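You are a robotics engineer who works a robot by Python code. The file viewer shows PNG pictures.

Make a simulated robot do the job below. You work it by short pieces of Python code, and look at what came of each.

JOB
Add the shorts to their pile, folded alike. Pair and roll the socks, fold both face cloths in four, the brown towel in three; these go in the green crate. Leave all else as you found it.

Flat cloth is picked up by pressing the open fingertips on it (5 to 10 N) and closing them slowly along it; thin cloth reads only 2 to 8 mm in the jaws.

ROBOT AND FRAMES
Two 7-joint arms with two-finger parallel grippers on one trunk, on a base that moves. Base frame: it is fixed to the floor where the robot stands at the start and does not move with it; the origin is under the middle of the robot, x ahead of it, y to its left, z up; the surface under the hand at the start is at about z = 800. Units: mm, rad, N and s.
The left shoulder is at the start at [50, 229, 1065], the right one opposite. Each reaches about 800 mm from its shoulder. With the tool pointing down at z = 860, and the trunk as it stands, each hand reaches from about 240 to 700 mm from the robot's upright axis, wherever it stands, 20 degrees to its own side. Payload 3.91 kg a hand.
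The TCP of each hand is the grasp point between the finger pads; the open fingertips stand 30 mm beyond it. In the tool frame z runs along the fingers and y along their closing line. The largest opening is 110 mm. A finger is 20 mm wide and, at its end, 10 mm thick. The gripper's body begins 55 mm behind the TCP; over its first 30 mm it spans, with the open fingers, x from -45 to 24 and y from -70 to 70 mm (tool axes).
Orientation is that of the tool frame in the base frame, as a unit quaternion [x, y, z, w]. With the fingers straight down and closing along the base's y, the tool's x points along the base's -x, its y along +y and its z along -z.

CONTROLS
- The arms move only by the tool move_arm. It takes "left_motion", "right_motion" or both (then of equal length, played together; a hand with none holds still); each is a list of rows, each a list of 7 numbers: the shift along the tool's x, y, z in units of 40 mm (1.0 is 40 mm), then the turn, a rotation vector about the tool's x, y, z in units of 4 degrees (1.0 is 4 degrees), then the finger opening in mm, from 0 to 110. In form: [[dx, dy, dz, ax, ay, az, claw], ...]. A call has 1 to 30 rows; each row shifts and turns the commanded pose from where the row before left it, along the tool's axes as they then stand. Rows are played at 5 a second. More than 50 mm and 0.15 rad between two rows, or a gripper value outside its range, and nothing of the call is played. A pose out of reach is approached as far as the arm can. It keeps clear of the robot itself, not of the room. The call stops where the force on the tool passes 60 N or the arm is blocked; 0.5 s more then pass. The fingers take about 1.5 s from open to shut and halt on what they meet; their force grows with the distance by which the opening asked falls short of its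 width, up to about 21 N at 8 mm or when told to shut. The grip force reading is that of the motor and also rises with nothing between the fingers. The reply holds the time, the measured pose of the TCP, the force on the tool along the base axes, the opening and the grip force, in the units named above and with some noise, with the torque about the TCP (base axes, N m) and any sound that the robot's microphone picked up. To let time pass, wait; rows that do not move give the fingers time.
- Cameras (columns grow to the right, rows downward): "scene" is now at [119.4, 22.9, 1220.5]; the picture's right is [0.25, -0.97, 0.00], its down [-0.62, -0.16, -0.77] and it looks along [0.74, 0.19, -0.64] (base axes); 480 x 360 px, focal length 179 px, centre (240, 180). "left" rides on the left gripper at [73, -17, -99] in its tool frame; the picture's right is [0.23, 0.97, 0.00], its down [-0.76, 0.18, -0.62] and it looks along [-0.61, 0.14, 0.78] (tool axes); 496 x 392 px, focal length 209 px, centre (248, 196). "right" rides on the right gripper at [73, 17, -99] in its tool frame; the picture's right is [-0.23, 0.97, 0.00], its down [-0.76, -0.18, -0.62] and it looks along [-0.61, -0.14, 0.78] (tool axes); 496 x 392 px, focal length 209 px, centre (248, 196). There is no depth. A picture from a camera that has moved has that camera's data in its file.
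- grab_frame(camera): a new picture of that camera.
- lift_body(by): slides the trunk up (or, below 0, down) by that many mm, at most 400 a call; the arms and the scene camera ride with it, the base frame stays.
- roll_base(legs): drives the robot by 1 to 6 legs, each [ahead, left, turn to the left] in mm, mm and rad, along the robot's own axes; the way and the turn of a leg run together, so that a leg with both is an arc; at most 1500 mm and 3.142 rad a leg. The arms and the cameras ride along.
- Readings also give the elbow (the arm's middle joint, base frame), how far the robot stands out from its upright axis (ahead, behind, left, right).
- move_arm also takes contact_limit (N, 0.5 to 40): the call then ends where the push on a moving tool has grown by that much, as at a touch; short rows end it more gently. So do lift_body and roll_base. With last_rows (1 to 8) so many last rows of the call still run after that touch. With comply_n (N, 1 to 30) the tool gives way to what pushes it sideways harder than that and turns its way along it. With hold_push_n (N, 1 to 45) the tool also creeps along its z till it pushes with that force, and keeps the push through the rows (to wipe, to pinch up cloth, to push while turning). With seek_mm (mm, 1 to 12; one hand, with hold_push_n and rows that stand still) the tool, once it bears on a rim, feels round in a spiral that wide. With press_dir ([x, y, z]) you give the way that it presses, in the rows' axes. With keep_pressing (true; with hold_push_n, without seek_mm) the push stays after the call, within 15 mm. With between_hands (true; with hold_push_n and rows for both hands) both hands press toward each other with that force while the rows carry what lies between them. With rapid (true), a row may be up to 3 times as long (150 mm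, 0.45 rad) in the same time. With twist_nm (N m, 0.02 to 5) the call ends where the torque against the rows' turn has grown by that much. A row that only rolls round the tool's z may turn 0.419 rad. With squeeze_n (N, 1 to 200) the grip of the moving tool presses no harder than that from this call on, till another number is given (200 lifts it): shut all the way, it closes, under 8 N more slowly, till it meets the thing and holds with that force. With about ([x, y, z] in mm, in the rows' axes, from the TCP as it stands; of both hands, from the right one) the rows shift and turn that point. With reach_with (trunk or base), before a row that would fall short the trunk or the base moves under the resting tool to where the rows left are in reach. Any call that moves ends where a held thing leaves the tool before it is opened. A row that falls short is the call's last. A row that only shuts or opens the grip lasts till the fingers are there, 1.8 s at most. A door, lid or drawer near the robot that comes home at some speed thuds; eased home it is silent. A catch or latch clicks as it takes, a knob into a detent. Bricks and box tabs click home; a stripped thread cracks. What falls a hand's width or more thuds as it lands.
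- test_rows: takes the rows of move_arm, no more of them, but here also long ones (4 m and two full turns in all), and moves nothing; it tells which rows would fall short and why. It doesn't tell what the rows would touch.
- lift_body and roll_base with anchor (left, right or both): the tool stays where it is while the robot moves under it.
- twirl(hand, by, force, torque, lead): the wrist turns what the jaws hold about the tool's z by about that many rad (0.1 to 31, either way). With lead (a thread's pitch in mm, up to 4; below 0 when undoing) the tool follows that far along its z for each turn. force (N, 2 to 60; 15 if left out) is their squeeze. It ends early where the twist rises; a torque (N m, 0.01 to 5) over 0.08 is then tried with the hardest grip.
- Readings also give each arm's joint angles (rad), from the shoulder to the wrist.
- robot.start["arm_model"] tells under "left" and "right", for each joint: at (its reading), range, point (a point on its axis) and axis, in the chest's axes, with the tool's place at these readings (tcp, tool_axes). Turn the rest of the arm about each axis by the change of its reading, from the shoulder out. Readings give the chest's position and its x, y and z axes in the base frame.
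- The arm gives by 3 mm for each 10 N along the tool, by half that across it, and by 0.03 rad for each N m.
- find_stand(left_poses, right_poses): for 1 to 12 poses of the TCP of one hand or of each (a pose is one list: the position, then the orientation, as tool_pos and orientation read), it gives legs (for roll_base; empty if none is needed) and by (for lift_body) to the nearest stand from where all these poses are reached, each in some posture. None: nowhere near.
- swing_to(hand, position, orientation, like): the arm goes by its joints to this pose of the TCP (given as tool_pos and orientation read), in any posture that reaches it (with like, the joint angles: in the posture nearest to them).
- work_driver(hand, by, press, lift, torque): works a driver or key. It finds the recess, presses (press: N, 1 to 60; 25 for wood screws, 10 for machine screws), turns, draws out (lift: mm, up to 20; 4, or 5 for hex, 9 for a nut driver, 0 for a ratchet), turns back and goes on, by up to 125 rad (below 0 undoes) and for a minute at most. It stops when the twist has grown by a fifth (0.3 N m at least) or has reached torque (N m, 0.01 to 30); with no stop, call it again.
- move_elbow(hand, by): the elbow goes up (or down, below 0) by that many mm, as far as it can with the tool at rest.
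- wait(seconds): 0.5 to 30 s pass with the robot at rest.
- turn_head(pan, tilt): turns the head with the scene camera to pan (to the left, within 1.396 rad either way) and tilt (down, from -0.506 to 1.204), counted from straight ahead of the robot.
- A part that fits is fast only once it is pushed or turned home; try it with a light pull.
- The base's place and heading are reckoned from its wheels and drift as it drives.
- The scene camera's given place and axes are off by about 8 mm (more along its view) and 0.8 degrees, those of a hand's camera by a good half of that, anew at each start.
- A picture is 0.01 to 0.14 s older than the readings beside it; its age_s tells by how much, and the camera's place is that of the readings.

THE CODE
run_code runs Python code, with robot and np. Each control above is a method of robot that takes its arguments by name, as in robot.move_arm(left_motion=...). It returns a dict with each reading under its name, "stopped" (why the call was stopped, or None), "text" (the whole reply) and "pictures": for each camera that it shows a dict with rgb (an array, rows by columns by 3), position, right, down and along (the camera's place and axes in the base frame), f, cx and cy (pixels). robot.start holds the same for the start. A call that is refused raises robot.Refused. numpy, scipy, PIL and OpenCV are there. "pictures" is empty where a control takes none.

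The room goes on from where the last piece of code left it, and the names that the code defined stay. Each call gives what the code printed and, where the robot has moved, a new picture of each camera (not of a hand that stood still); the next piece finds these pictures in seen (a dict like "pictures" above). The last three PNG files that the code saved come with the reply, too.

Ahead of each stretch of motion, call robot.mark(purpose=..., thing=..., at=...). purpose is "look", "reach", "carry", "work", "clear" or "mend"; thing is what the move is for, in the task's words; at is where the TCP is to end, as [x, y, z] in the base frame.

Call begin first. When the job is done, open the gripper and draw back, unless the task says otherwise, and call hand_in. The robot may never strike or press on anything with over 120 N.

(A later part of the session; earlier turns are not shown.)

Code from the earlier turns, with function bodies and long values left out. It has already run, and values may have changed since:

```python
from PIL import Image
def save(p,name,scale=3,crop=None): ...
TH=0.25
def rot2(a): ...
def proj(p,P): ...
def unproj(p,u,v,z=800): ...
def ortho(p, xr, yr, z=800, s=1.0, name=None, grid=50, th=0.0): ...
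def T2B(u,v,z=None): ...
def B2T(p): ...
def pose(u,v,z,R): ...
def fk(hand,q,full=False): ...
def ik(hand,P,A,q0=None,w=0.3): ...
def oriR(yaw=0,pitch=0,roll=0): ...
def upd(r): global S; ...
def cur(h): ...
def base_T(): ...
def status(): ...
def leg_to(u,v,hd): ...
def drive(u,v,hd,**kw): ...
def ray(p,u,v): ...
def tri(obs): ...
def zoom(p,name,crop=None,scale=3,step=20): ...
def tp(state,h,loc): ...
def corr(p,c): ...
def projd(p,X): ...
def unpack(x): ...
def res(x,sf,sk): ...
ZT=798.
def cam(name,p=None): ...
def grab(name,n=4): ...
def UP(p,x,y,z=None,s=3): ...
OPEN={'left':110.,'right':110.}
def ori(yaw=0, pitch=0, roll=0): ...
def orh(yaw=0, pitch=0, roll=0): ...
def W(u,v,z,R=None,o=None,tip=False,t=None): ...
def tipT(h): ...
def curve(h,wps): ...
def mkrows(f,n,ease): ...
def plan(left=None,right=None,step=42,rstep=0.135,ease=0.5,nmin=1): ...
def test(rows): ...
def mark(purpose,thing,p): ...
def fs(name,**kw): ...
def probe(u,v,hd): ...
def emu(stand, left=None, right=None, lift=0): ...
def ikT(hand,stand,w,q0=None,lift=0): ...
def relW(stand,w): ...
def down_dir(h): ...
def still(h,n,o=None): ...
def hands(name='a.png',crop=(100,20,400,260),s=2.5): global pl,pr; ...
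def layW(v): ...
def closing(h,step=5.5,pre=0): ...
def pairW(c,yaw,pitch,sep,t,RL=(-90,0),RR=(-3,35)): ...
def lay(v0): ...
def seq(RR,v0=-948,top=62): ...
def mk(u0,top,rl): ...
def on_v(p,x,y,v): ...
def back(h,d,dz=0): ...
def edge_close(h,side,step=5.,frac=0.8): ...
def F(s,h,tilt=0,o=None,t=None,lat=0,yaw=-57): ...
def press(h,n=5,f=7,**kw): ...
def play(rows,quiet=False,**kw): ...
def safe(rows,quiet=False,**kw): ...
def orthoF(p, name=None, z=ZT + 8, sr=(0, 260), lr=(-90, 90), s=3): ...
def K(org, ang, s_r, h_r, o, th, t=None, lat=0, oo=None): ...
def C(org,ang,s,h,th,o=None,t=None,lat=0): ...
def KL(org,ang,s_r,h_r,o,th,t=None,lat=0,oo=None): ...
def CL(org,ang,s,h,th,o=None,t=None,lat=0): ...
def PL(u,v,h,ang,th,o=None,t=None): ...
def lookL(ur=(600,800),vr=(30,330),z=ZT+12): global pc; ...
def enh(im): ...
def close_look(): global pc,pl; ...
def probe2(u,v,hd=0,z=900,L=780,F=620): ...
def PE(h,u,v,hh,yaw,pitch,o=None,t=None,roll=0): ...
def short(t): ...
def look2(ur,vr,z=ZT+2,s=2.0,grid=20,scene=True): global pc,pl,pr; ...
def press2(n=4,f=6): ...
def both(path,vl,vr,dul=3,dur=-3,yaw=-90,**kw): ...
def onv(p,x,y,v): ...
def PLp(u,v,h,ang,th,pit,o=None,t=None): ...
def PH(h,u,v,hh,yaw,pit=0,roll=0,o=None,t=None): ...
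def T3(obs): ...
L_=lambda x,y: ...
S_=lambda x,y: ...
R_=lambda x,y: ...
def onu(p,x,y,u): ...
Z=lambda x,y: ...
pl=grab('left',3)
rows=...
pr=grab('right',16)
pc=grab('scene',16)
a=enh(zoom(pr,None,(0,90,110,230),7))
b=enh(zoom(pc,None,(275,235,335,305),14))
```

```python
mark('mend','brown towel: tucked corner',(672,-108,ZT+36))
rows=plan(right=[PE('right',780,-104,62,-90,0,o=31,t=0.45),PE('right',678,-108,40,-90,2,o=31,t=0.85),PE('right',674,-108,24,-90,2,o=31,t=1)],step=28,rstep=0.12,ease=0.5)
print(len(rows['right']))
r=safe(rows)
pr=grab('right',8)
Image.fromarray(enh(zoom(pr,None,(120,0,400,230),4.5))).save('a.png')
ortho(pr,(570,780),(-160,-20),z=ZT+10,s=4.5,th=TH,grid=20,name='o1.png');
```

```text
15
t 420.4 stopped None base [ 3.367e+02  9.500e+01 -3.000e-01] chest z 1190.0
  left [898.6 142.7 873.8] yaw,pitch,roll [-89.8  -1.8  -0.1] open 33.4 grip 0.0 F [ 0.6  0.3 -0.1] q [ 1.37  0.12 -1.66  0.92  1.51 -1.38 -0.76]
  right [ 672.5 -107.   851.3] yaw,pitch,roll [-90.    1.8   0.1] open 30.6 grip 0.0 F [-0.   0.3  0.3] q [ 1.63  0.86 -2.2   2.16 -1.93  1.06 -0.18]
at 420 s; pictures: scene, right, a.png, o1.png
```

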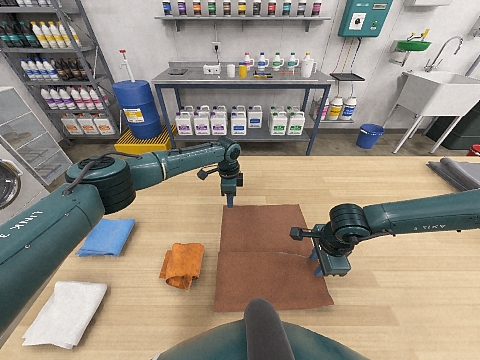

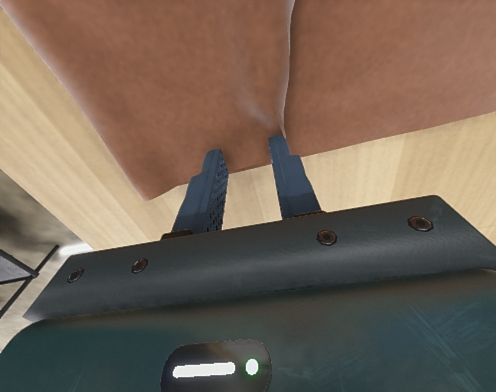

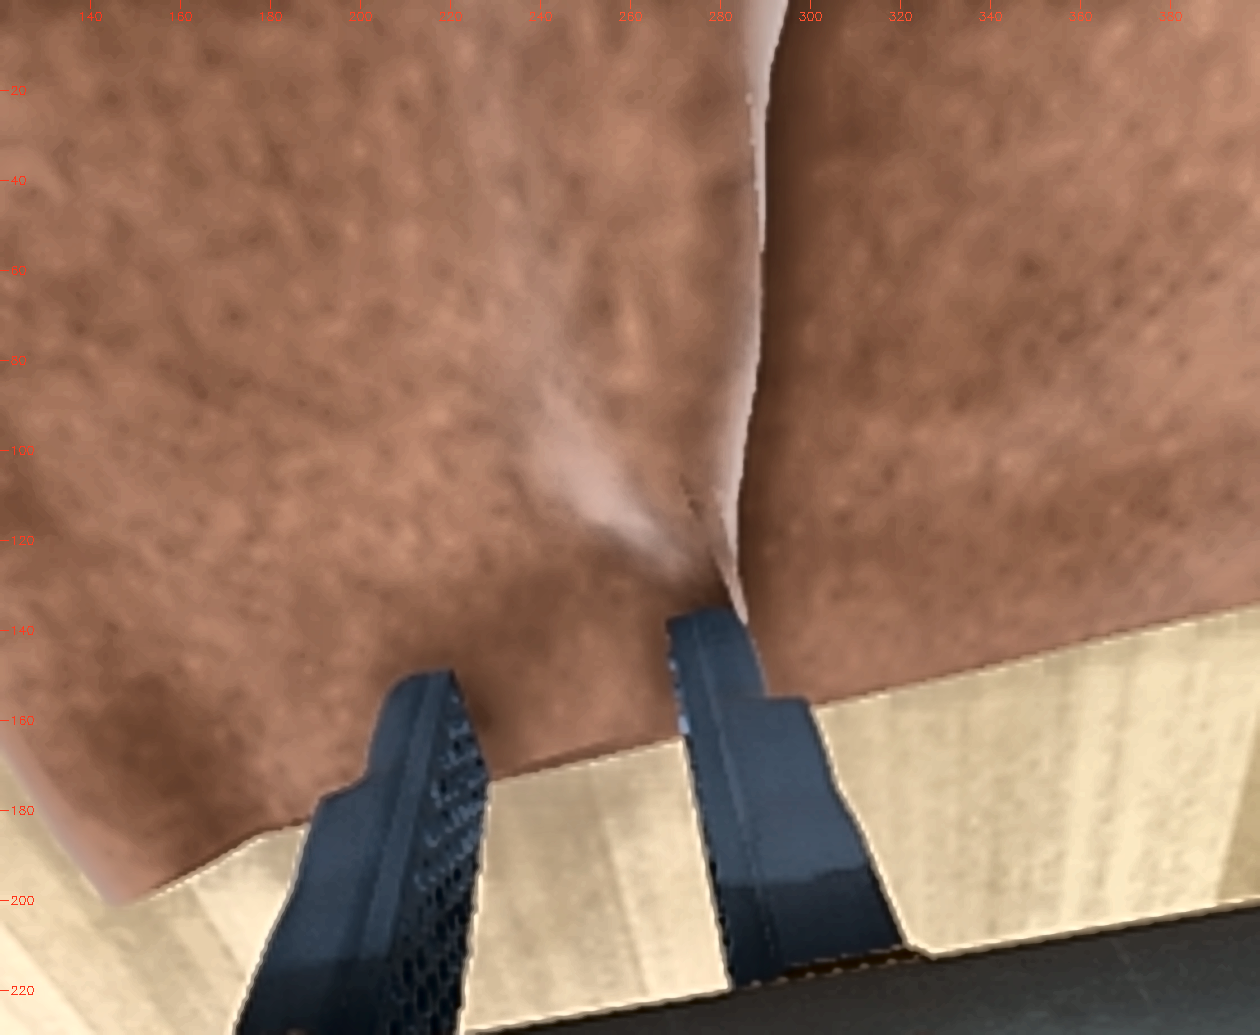

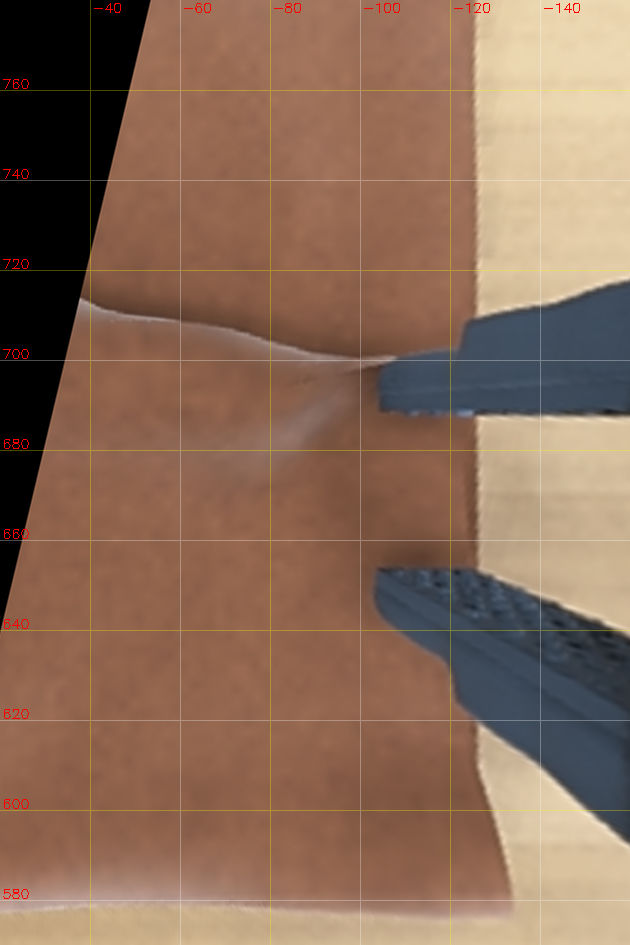

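```python
rows=plan(right=[PE('right',672,-110,9,-90,2,o=31)],step=12)
r=safe(rows,quiet=True)
press('right',n=4,f=5)
r=play({'right':edge_close('right',-1,5,0.9)},hold_push_n=5)
print(tipT('right'))
pr=grab('right',6)
Image.fromarray(enh(zoom(pr,None,(120,0,400,230),4.5))).save('a.png')
```

```text
pressed right [ 672.4 -109.9  806.6] [-0.2, 0.1, 4.1]
t 424.0 stopped None base [336.6  95.   -0.5] chest z 1187.7
  left [898.5 142.9 873.9] yaw,pitch,roll [-89.8  -1.8  -0.1] open 33.4 grip 0.1 F [ 0.6 -0.1  0. ] q [ 1.38  0.13 -1.66  0.92  1.51 -1.39 -0.76]
  right [ 662.5 -109.5  836.2] yaw,pitch,roll [-90.1   2.2  -0. ] open 4.4 grip 20.9 F [-1.3 -0.2  5.5] q [ 1.54  0.89 -2.16  2.18 -2.01  1.08 -0.16]
[ 663.65464031 -109.52768553  806.22214252]
at 424 s; pictures: scene, right, a.png
```

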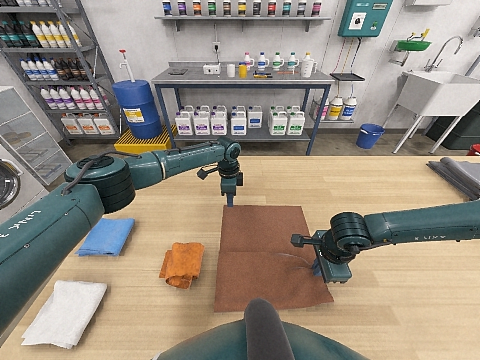

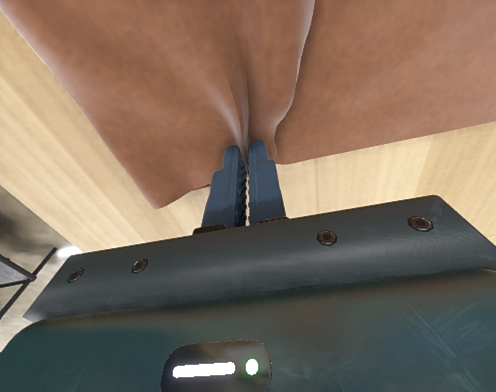

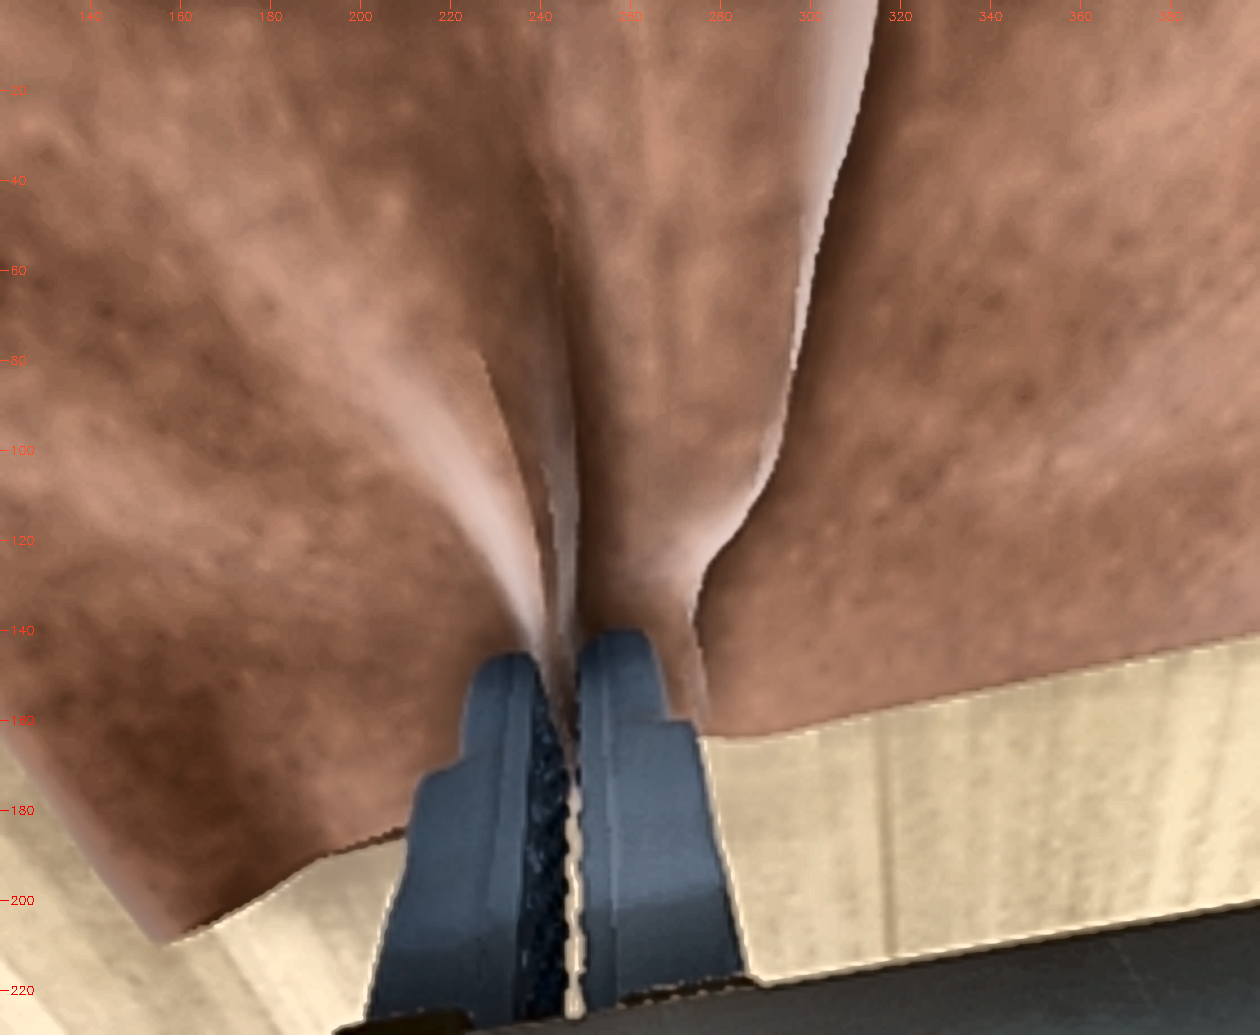

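```python
rows=plan(right=[PE('right',660,-110,24,-90,12,o=0,t=0.4),PE('right',654,-110,44,-90,42,o=0,t=1)],step=10,rstep=0.12)
r=safe(rows)
pr=grab('right',6); pc=grab('scene',8)
Image.fromarray(np.hstack([enh(zoom(pr,None,(120,0,400,230),3.6)),enh(zoom(pc,None,(260,220,360,323.5),8))[:828]])).save('a.png')
```

```text
Traceback (most recent call last):
  File "code137", line 2, in <module>
    r=safe(rows)
  File "code55", line 19, in safe
    if 'every row' not in txt: raise RuntimeError(txt)
                               ^^^^^^^^^^^^^^^^^^^^^^^
RuntimeError: right hand would fall short: row 8, 9, 10 (row 8: joint 4, 5 at its end (1 is at the shoulder); short by 3.0 mm and 0.07 rad; the last pose is in reach with the trunk moved by 50.0 mm; with reach_with the robot looks for a place from which the rows are in reach)
at 424 s; pictures: scene
```

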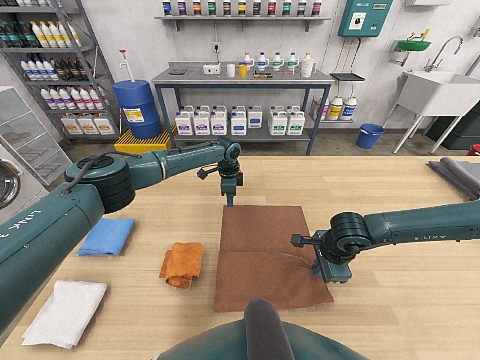

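```python
rows=plan(right=[PE('right',661,-110,24,-90,10,o=0,t=0.45),PE('right',656,-110,42,-90,27,o=0,t=1)],step=10,rstep=0.1)
r=safe(rows)
pr=grab('right',6); pc=grab('scene',8)
Image.fromarray(np.hstack([enh(zoom(pr,None,(120,0,400,230),3.6)),enh(zoom(pc,None,(260,220,360,324),8))[:828]])).save('a.png')
```

```text
t 425.9 stopped None base [ 3.367e+02  9.500e+01 -3.000e-01] chest z 1187.9
  left [898.8 143.  873.7] yaw,pitch,roll [-89.8  -1.8  -0.1] open 33.4 grip 0.0 F [ 0.3  0.  -0.2] q [ 1.38  0.13 -1.66  0.92  1.51 -1.39 -0.76]
  right [ 643.  -110.4  865. ] yaw,pitch,roll [-90.3  26.7   0. ] open 4.4 grip 20.9 F [ 0.4  0.4 -0.1] q [ 1.4   1.02 -2.16  2.49 -2.73  1.29  0.2 ]
at 426 s; pictures: scene, right, a.png
```

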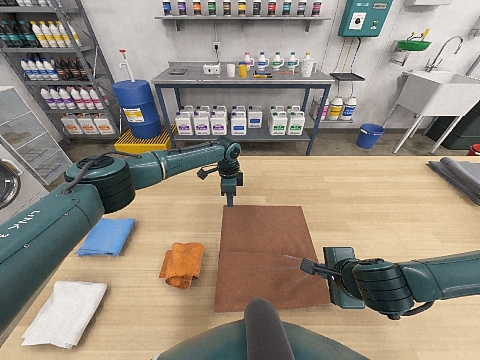

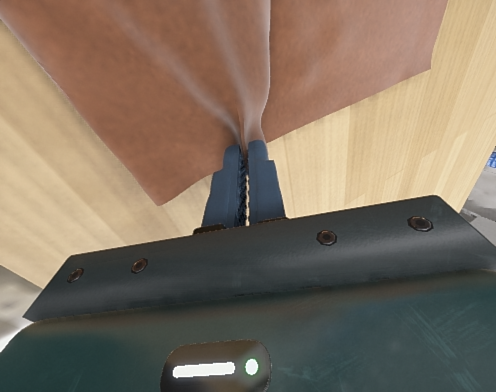

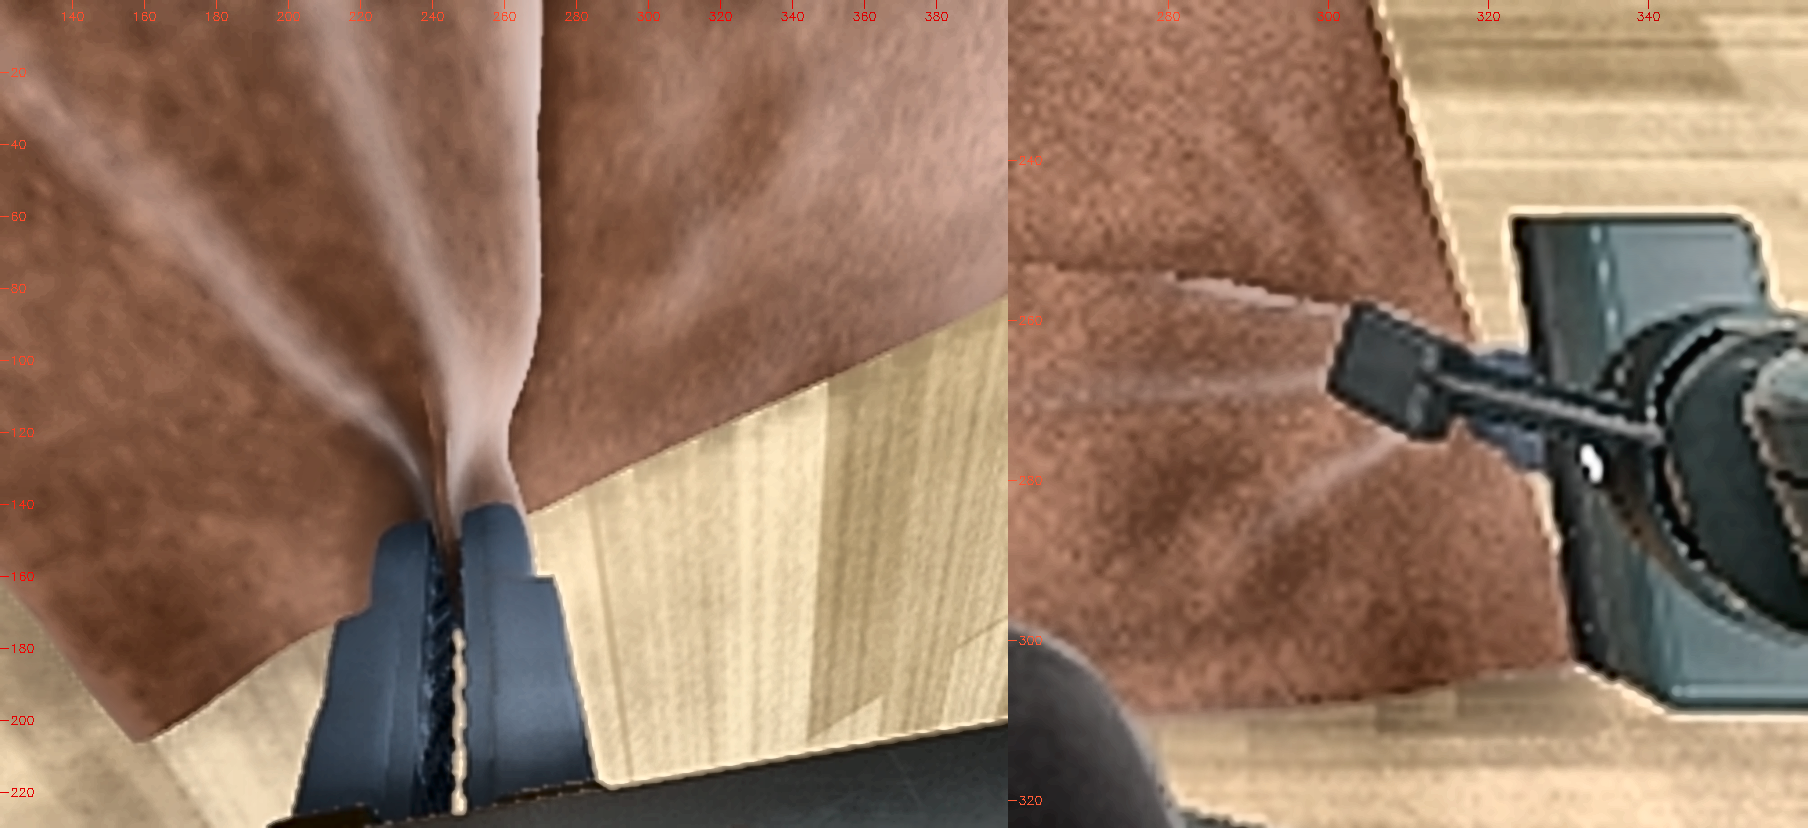

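```python
print(B2T(np.array(pr['position'])).round(1), tipT('right'))
for xy in [(270,5),(270,45),(270,85),(262,122),(267,142)]:
    print(xy,[tuple((UP(pr,*xy,z=ZT+z,s=1)-[0,0,ZT])) for z in (6,15,25,35)])
ortho(pc,(560,780),(-160,40),z=ZT+10,s=4.5,th=TH,grid=20,name='o1.png');
pl=grab('left',8); Image.fromarray(enh(zoom(pl,None,(0,100,200,260),5))).save('a.png')
```

```text
[612.3 -43.3 956.1] [ 656.45676905 -110.38915751  838.20072767]
(270, 5) [(np.float64(708.9), np.float64(-39.3), np.float64(6.0)), (np.float64(703.2), np.float64(-39.5), np.float64(15.0)), (np.float64(696.8), np.float64(-39.8), np.float64(25.0)), (np.float64(690.5), np.float64(-40.1), np.float64(35.0))]
(270, 45) [(np.float64(704.8), np.float64(-59.5), np.float64(6.0)), (np.float64(699.3), np.float64(-58.6), np.float64(15.0)), (np.float64(693.2), np.float64(-57.5), np.float64(25.0)), (np.float64(687.1), np.float64(-56.4), np.float64(35.0))]
(270, 85) [(np.float64(699.8), np.float64(-83.6), np.float64(6.0)), (np.float64(694.6), np.float64(-81.3), np.float64(15.0)), (np.float64(688.9), np.float64(-78.6), np.float64(25.0)), (np.float64(683.1), np.float64(-75.9), np.float64(35.0))]
(262, 122) [(np.float64(687.1), np.float64(-107.7), np.float64(6.0)), (np.float64(682.7), np.float64(-103.9), np.float64(15.0)), (np.float64(677.8), np.float64(-99.6), np.float64(25.0)), (np.float64(672.8), np.float64(-95.4), np.float64(35.0))]
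(267, 142) [(np.float64(688.0), np.float64(-126.1), np.float64(6.0)), (np.float64(683.5), np.float64(-121.2), np.float64(15.0)), (np.float64(678.5), np.float64(-115.8), np.float64(25.0)), (np.float64(673.6), np.float64(-110.3), np.float64(35.0))]
at 426 s; pictures: o1.png, a.png
```

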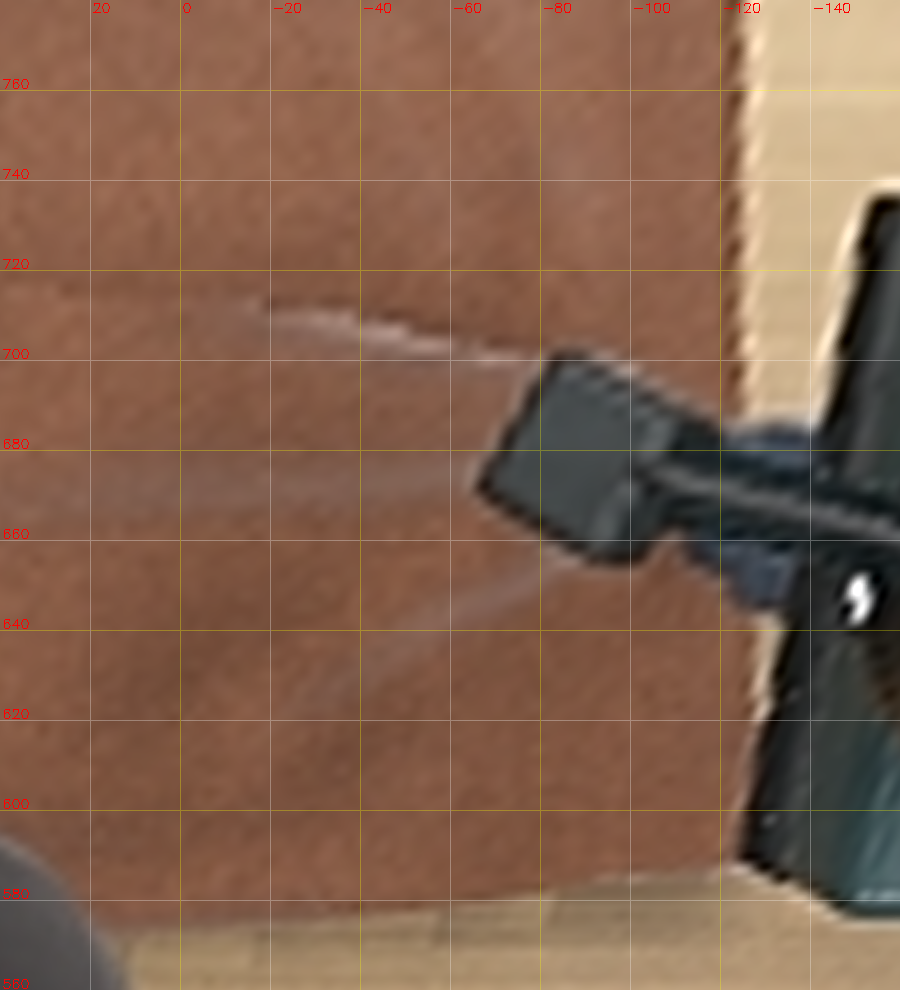

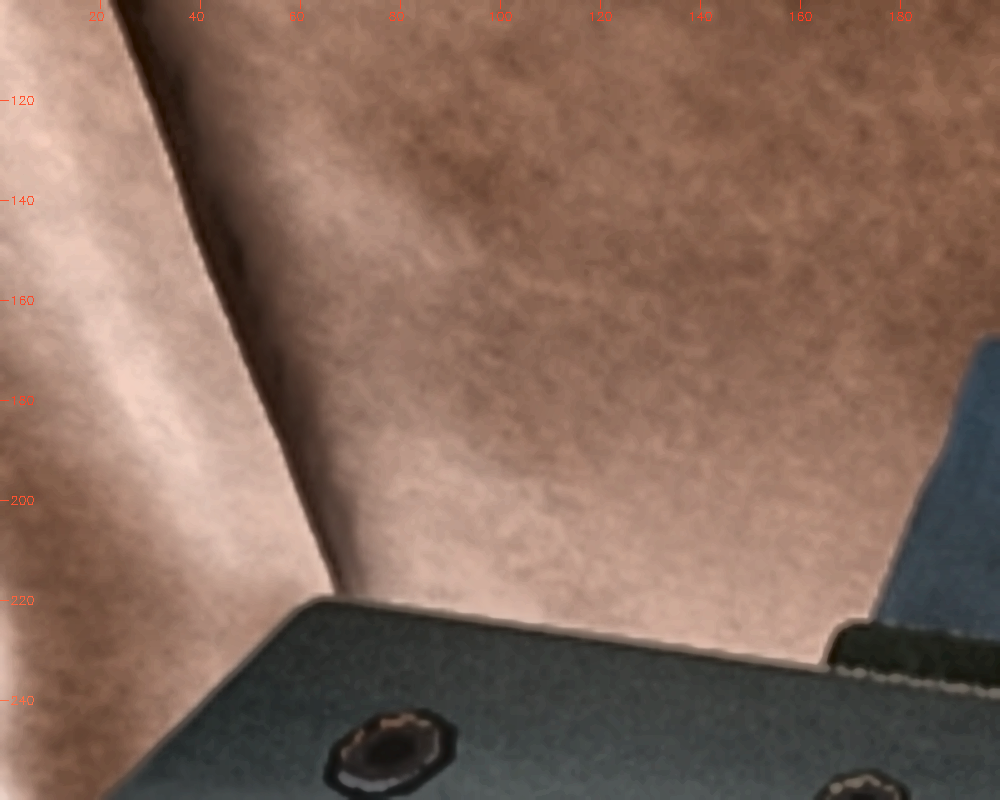

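```python
rows=plan(right=[PE('right',652,-110,30,-90,24,o=0,t=0.4),PE('right',643,-110,12,-90,8,o=0,t=1)],step=8,rstep=0.1)
r=safe(rows)
pr=grab('right',6); pc=grab('scene',8)
Image.fromarray(np.hstack([enh(zoom(pr,None,(120,0,400,230),3.6)),ortho(pr,(570,800),(-170,-20),z=ZT+8,s=3.6,th=TH,grid=20)[:828]])).save('a.png')
```

```text
t 427.5 stopped None base [ 3.367e+02  9.500e+01 -3.000e-01] chest z 1187.9
  left [898.8 142.8 873.7] yaw,pitch,roll [-89.8  -1.8  -0.1] open 33.4 grip 0.0 F [ 0.  -0.2 -0.1] q [ 1.38  0.13 -1.66  0.92  1.51 -1.39 -0.76]
  right [ 638.6 -110.   839.5] yaw,pitch,roll [-89.7   8.3  -0.2] open 4.2 grip 21.1 F [0.7 0.3 0.8] q [ 1.45  0.96 -2.12  2.32 -2.26  1.16 -0.03]
at 427 s; pictures: scene, right, a.png
```

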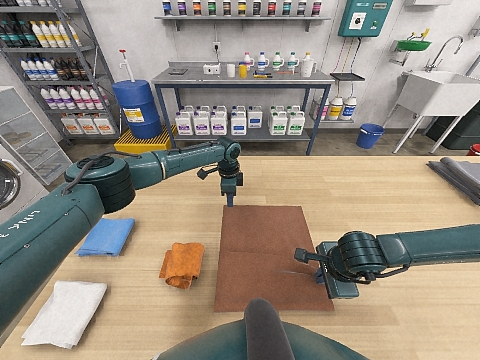

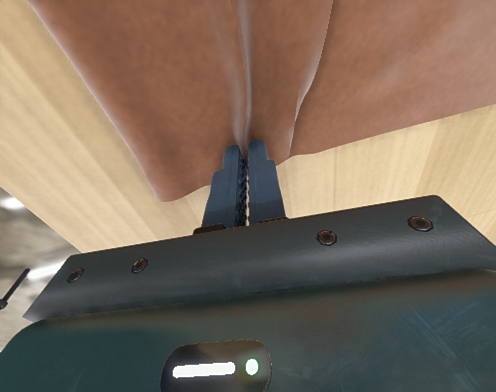

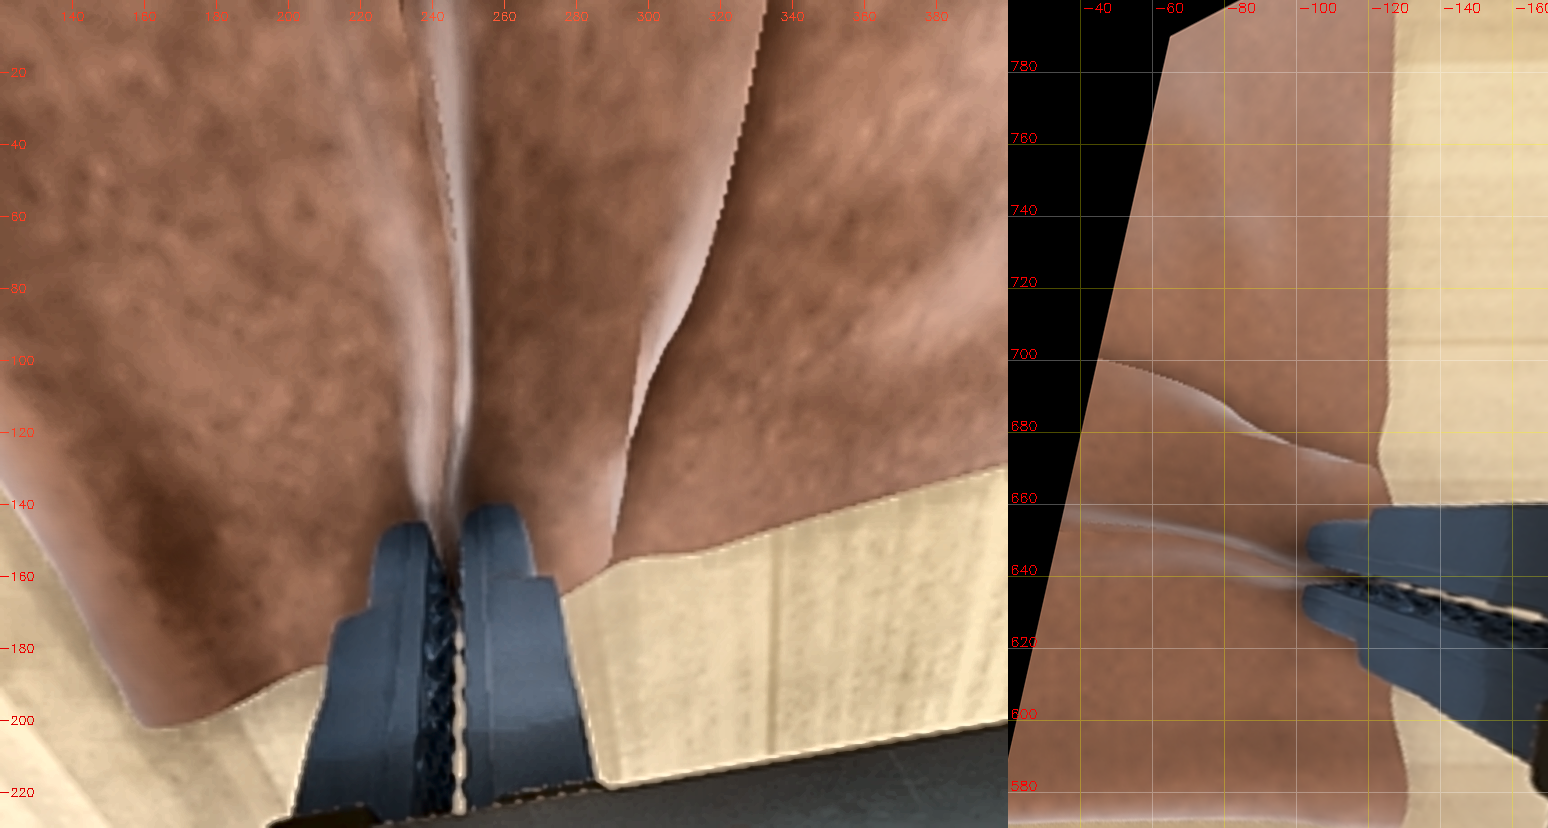

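```python
rows=plan(right=[PE('right',650,-110,9,-90,-2,o=0)],step=8,rstep=0.09)
r=safe(rows,quiet=True)
press('right',n=3,f=3)
rows=[[0,(o2-o1)/2/40+0.8/40,0,0,0,0,float(o2)] for o1,o2 in zip([4,12,19,26,33,40,47],[12,19,26,33,40,47,54])]
r=play({'right':rows},hold_push_n=3)
print(tipT('right'))
pr=grab('right',6)
Image.fromarray(np.hstack([enh(zoom(pr,None,(120,0,400,230),3.6)),ortho(pr,(570,800),(-170,-20),z=ZT+8,s=3.6,th=TH,grid=20)[:828]])).save('a.png')
```

```text
pressed right [ 650.1 -109.9  807.2] [-0.7, 0.1, 3.0]
t 430.9 stopped None base [336.7  95.   -0.5] chest z 1187.3
  left [898.5 142.9 873.9] yaw,pitch,roll [-89.8  -1.8  -0.1] open 33.4 grip 0.0 F [ 0.4 -0.  -0.1] q [ 1.38  0.13 -1.66  0.92  1.51 -1.39 -0.76]
  right [ 681.1 -109.3  836.4] yaw,pitch,roll [-89.9  -1.9   0.1] open 53.7 grip 0.2 F [-1.7  0.2  4.1] q [ 1.51  0.87 -2.08  2.07 -1.86  1.12 -0.31]
[ 680.1096615  -109.27036022  806.41739723]
at 431 s; pictures: scene, right, a.png
```

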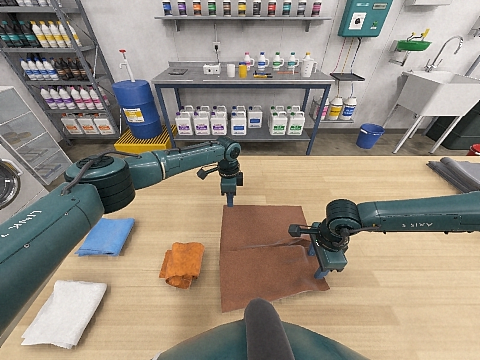

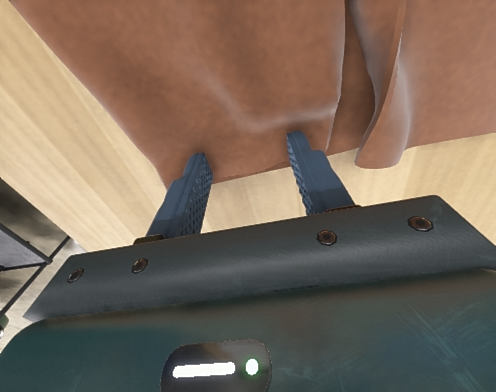

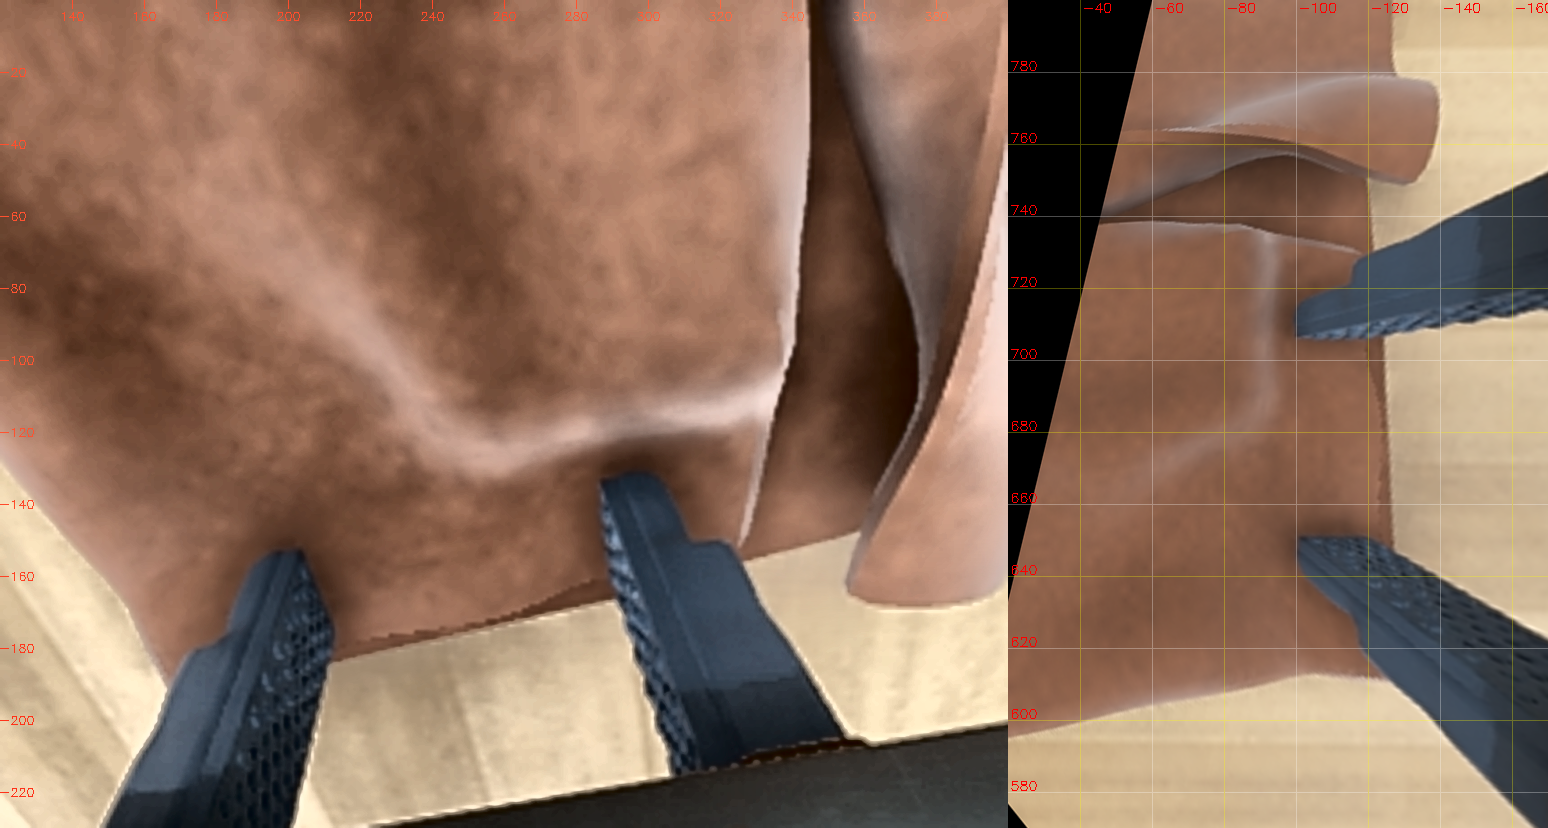

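```python
mark('mend','brown towel: ruck and tucked corner',(643,-110,ZT+36))
rows=[[0,-6.2/40,0,0,0,0,OPEN['right']]]*6
r=play({'right':rows},hold_push_n=3,quiet=True)
print(tipT('right'))
pr=grab('right',6); pc=grab('scene',8)
Image.fromarray(np.hstack([enh(zoom(pr,None,(120,0,400,230),3.6)),ortho(pr,(560,790),(-170,-20),z=ZT+8,s=3.6,th=TH,grid=20)[:828]])).save('a.png')
ortho(pc,(540,960),(-200,220),z=ZT+5,s=2.2,th=TH,grid=20,name='o1.png');
```

```text
[ 643.62886625 -109.8633001   807.41739723]
at 433 s; pictures: scene, right, a.png, o1.png
```

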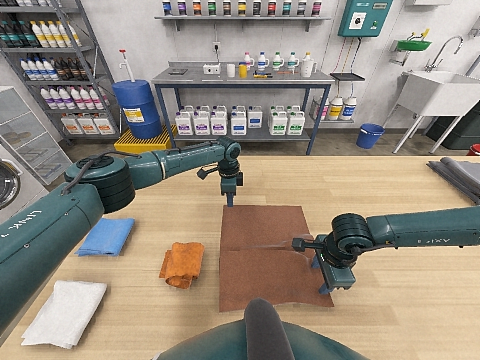

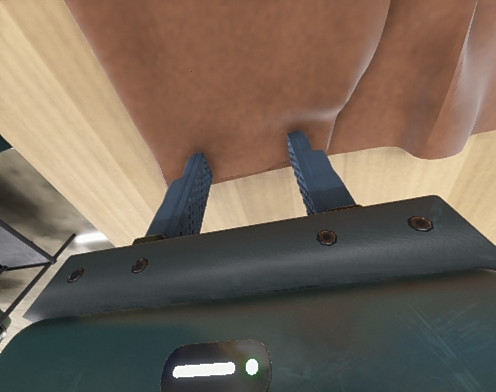

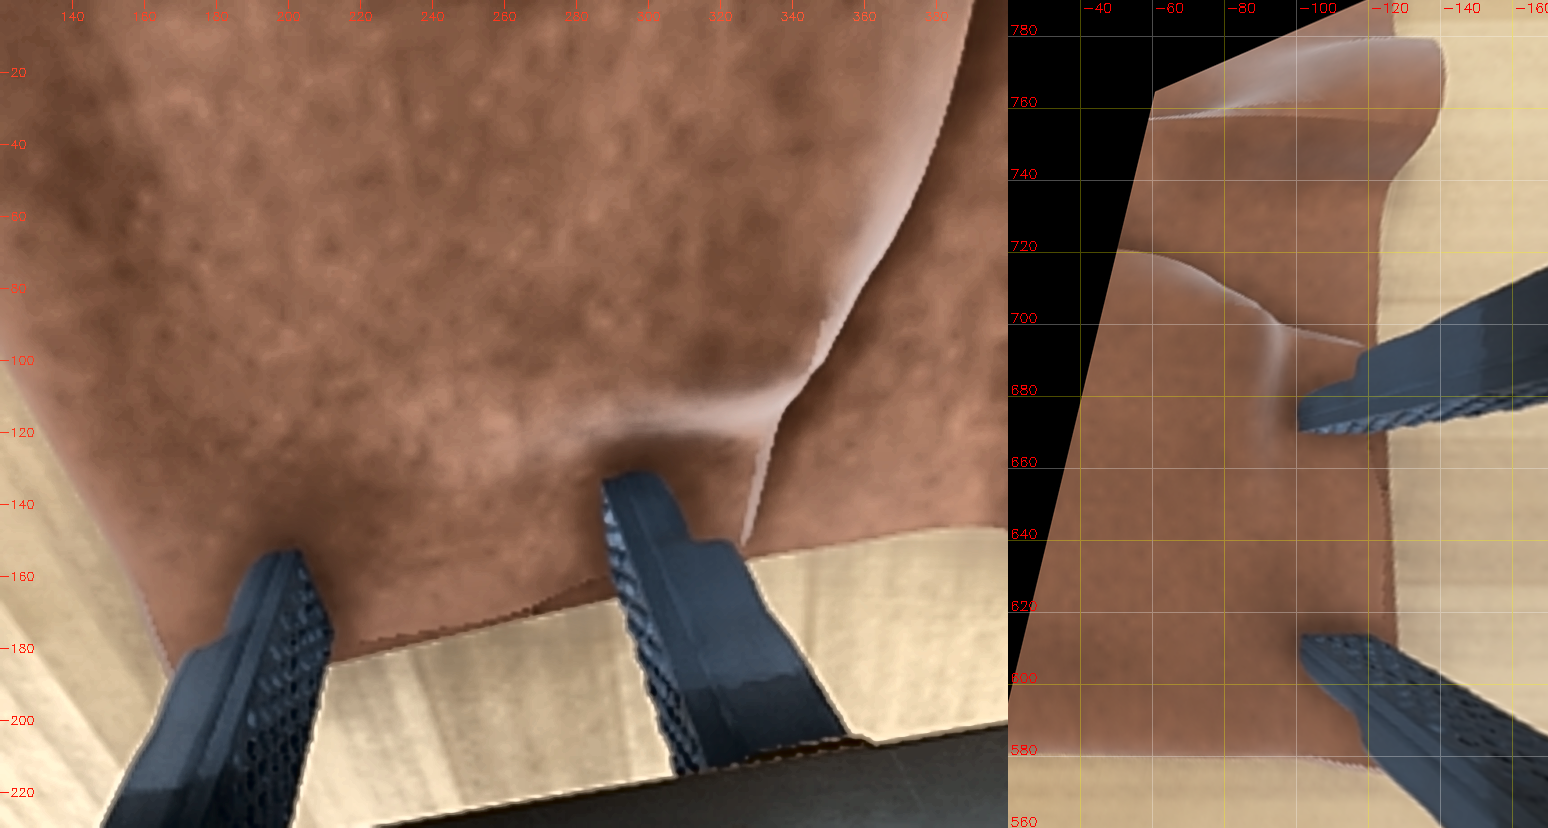

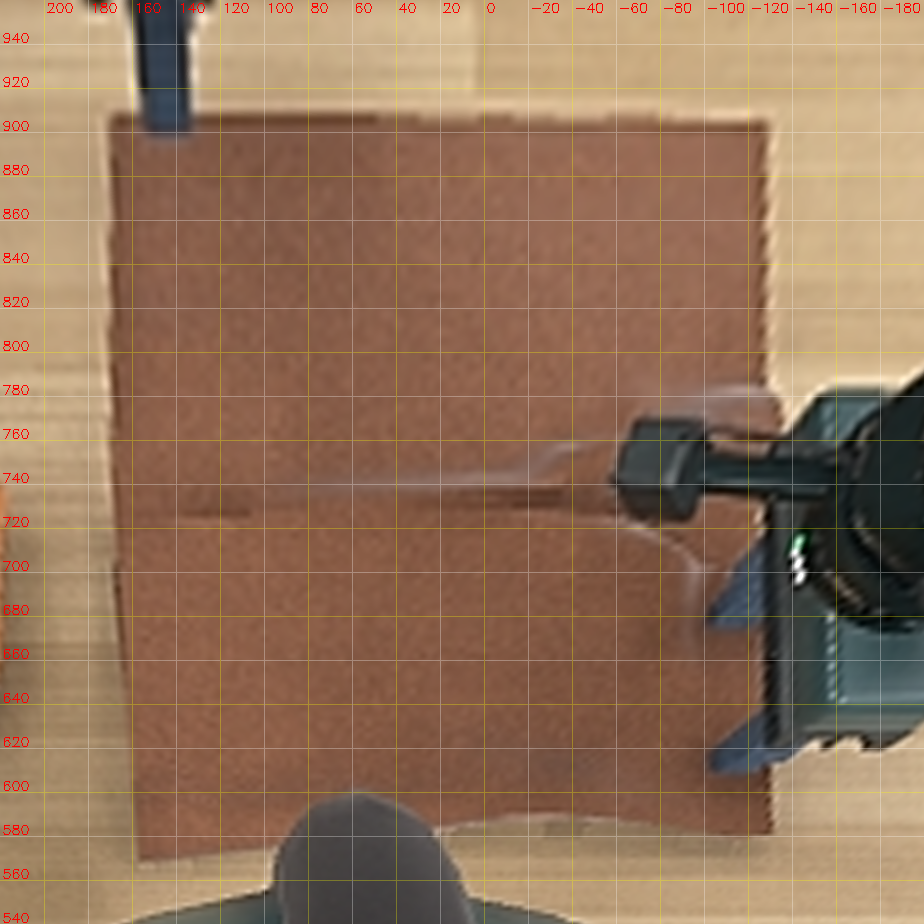

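```python
mark('mend','brown towel: take it by the far corners',(892,-97,ZT+70))
rows=plan(right=[PE('right',644,-110,26,-90,-2,o=52,t=0.16),PE('right',760,-104,66,-90,-2,o=40,t=0.55),PE('right',892,-97,38,-90,-3,o=33,t=1)],step=30,ease=0.5)
r=safe(rows)
look2((820,980),(-180,220),z=ZT+4,s=2.4,scene=False)
```

```text
t 436.5 stopped None base [ 3.367e+02  9.510e+01 -3.000e-01] chest z 1187.3
  left [898.8 142.9 873.6] yaw,pitch,roll [-89.8  -1.8  -0.1] open 33.4 grip 0.1 F [0.2 0.5 0. ] q [ 1.38  0.13 -1.66  0.92  1.51 -1.39 -0.76]
  right [893.2 -97.  864.4] yaw,pitch,roll [-90.1  -3.1   0.1] open 34.1 grip 0.1 F [0.1 0.4 0. ] q [ 1.48  0.46 -1.87  1.12 -1.46  1.27 -0.92]
at 436 s; pictures: scene, right, o1.png
```

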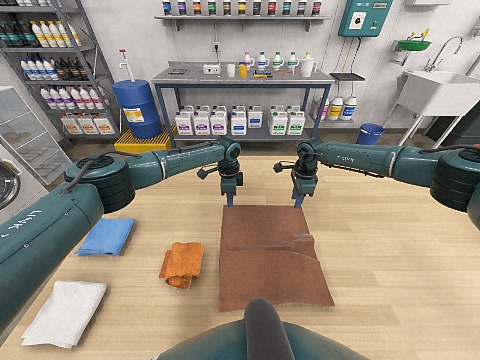

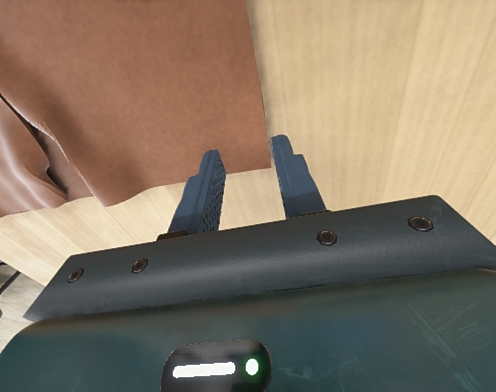

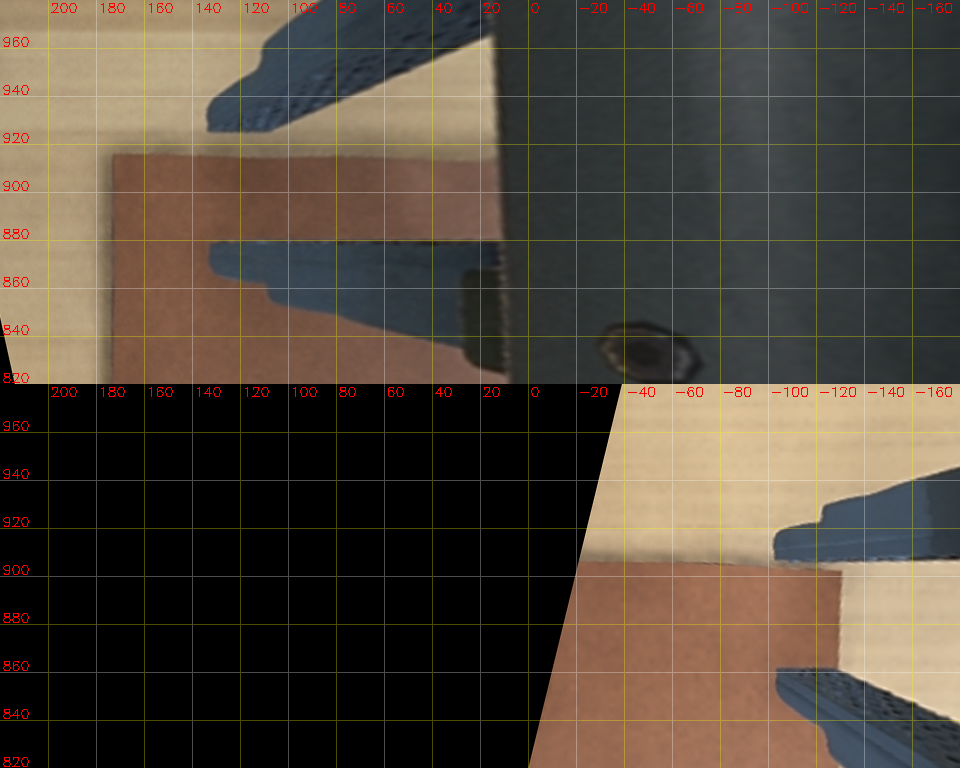

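```python
rows=plan(left=[PE('left',904,145,4,-90,-3,o=33)],right=[PE('right',893,-102,4,-90,-3,o=33)],step=16)
r=safe(rows,quiet=True)
press2()
r=play({h:edge_close(h,-1,5,0.9) for h in ('left','right')},hold_push_n=6)
print(tipT('left'),tipT('right'))
hands(crop=(150,70,350,230),s=4)
```

```text
pressed left [904.1 144.8 802.4] [-0.6, 0.1, 5.7]
pressed right [ 893.3 -102.5  798. ] [0.8, -0.1, 5.6]
t 445.1 stopped None base [ 3.367e+02  9.500e+01 -3.000e-01] chest z 1187.3
  left [896.3 144.  833.1] yaw,pitch,roll [-90.1  -3.    0.1] open 5.5 grip 3.9 F [ 0.3 -1.   5.6] q [ 1.3   0.08 -1.66  0.8   1.48 -1.35 -0.82]
  right [ 885.6 -101.5  828.4] yaw,pitch,roll [-89.8  -2.9   0.4] open 5.5 grip 4.2 F [-0.1  2.2  7. ] q [ 1.41  0.46 -1.88  1.09 -1.49  1.2  -0.94]
[894.72468531 144.10086329 803.14133149] [ 884.11520842 -101.27515365  798.43884609]
at 445 s; pictures: scene, right, left, a.png
```

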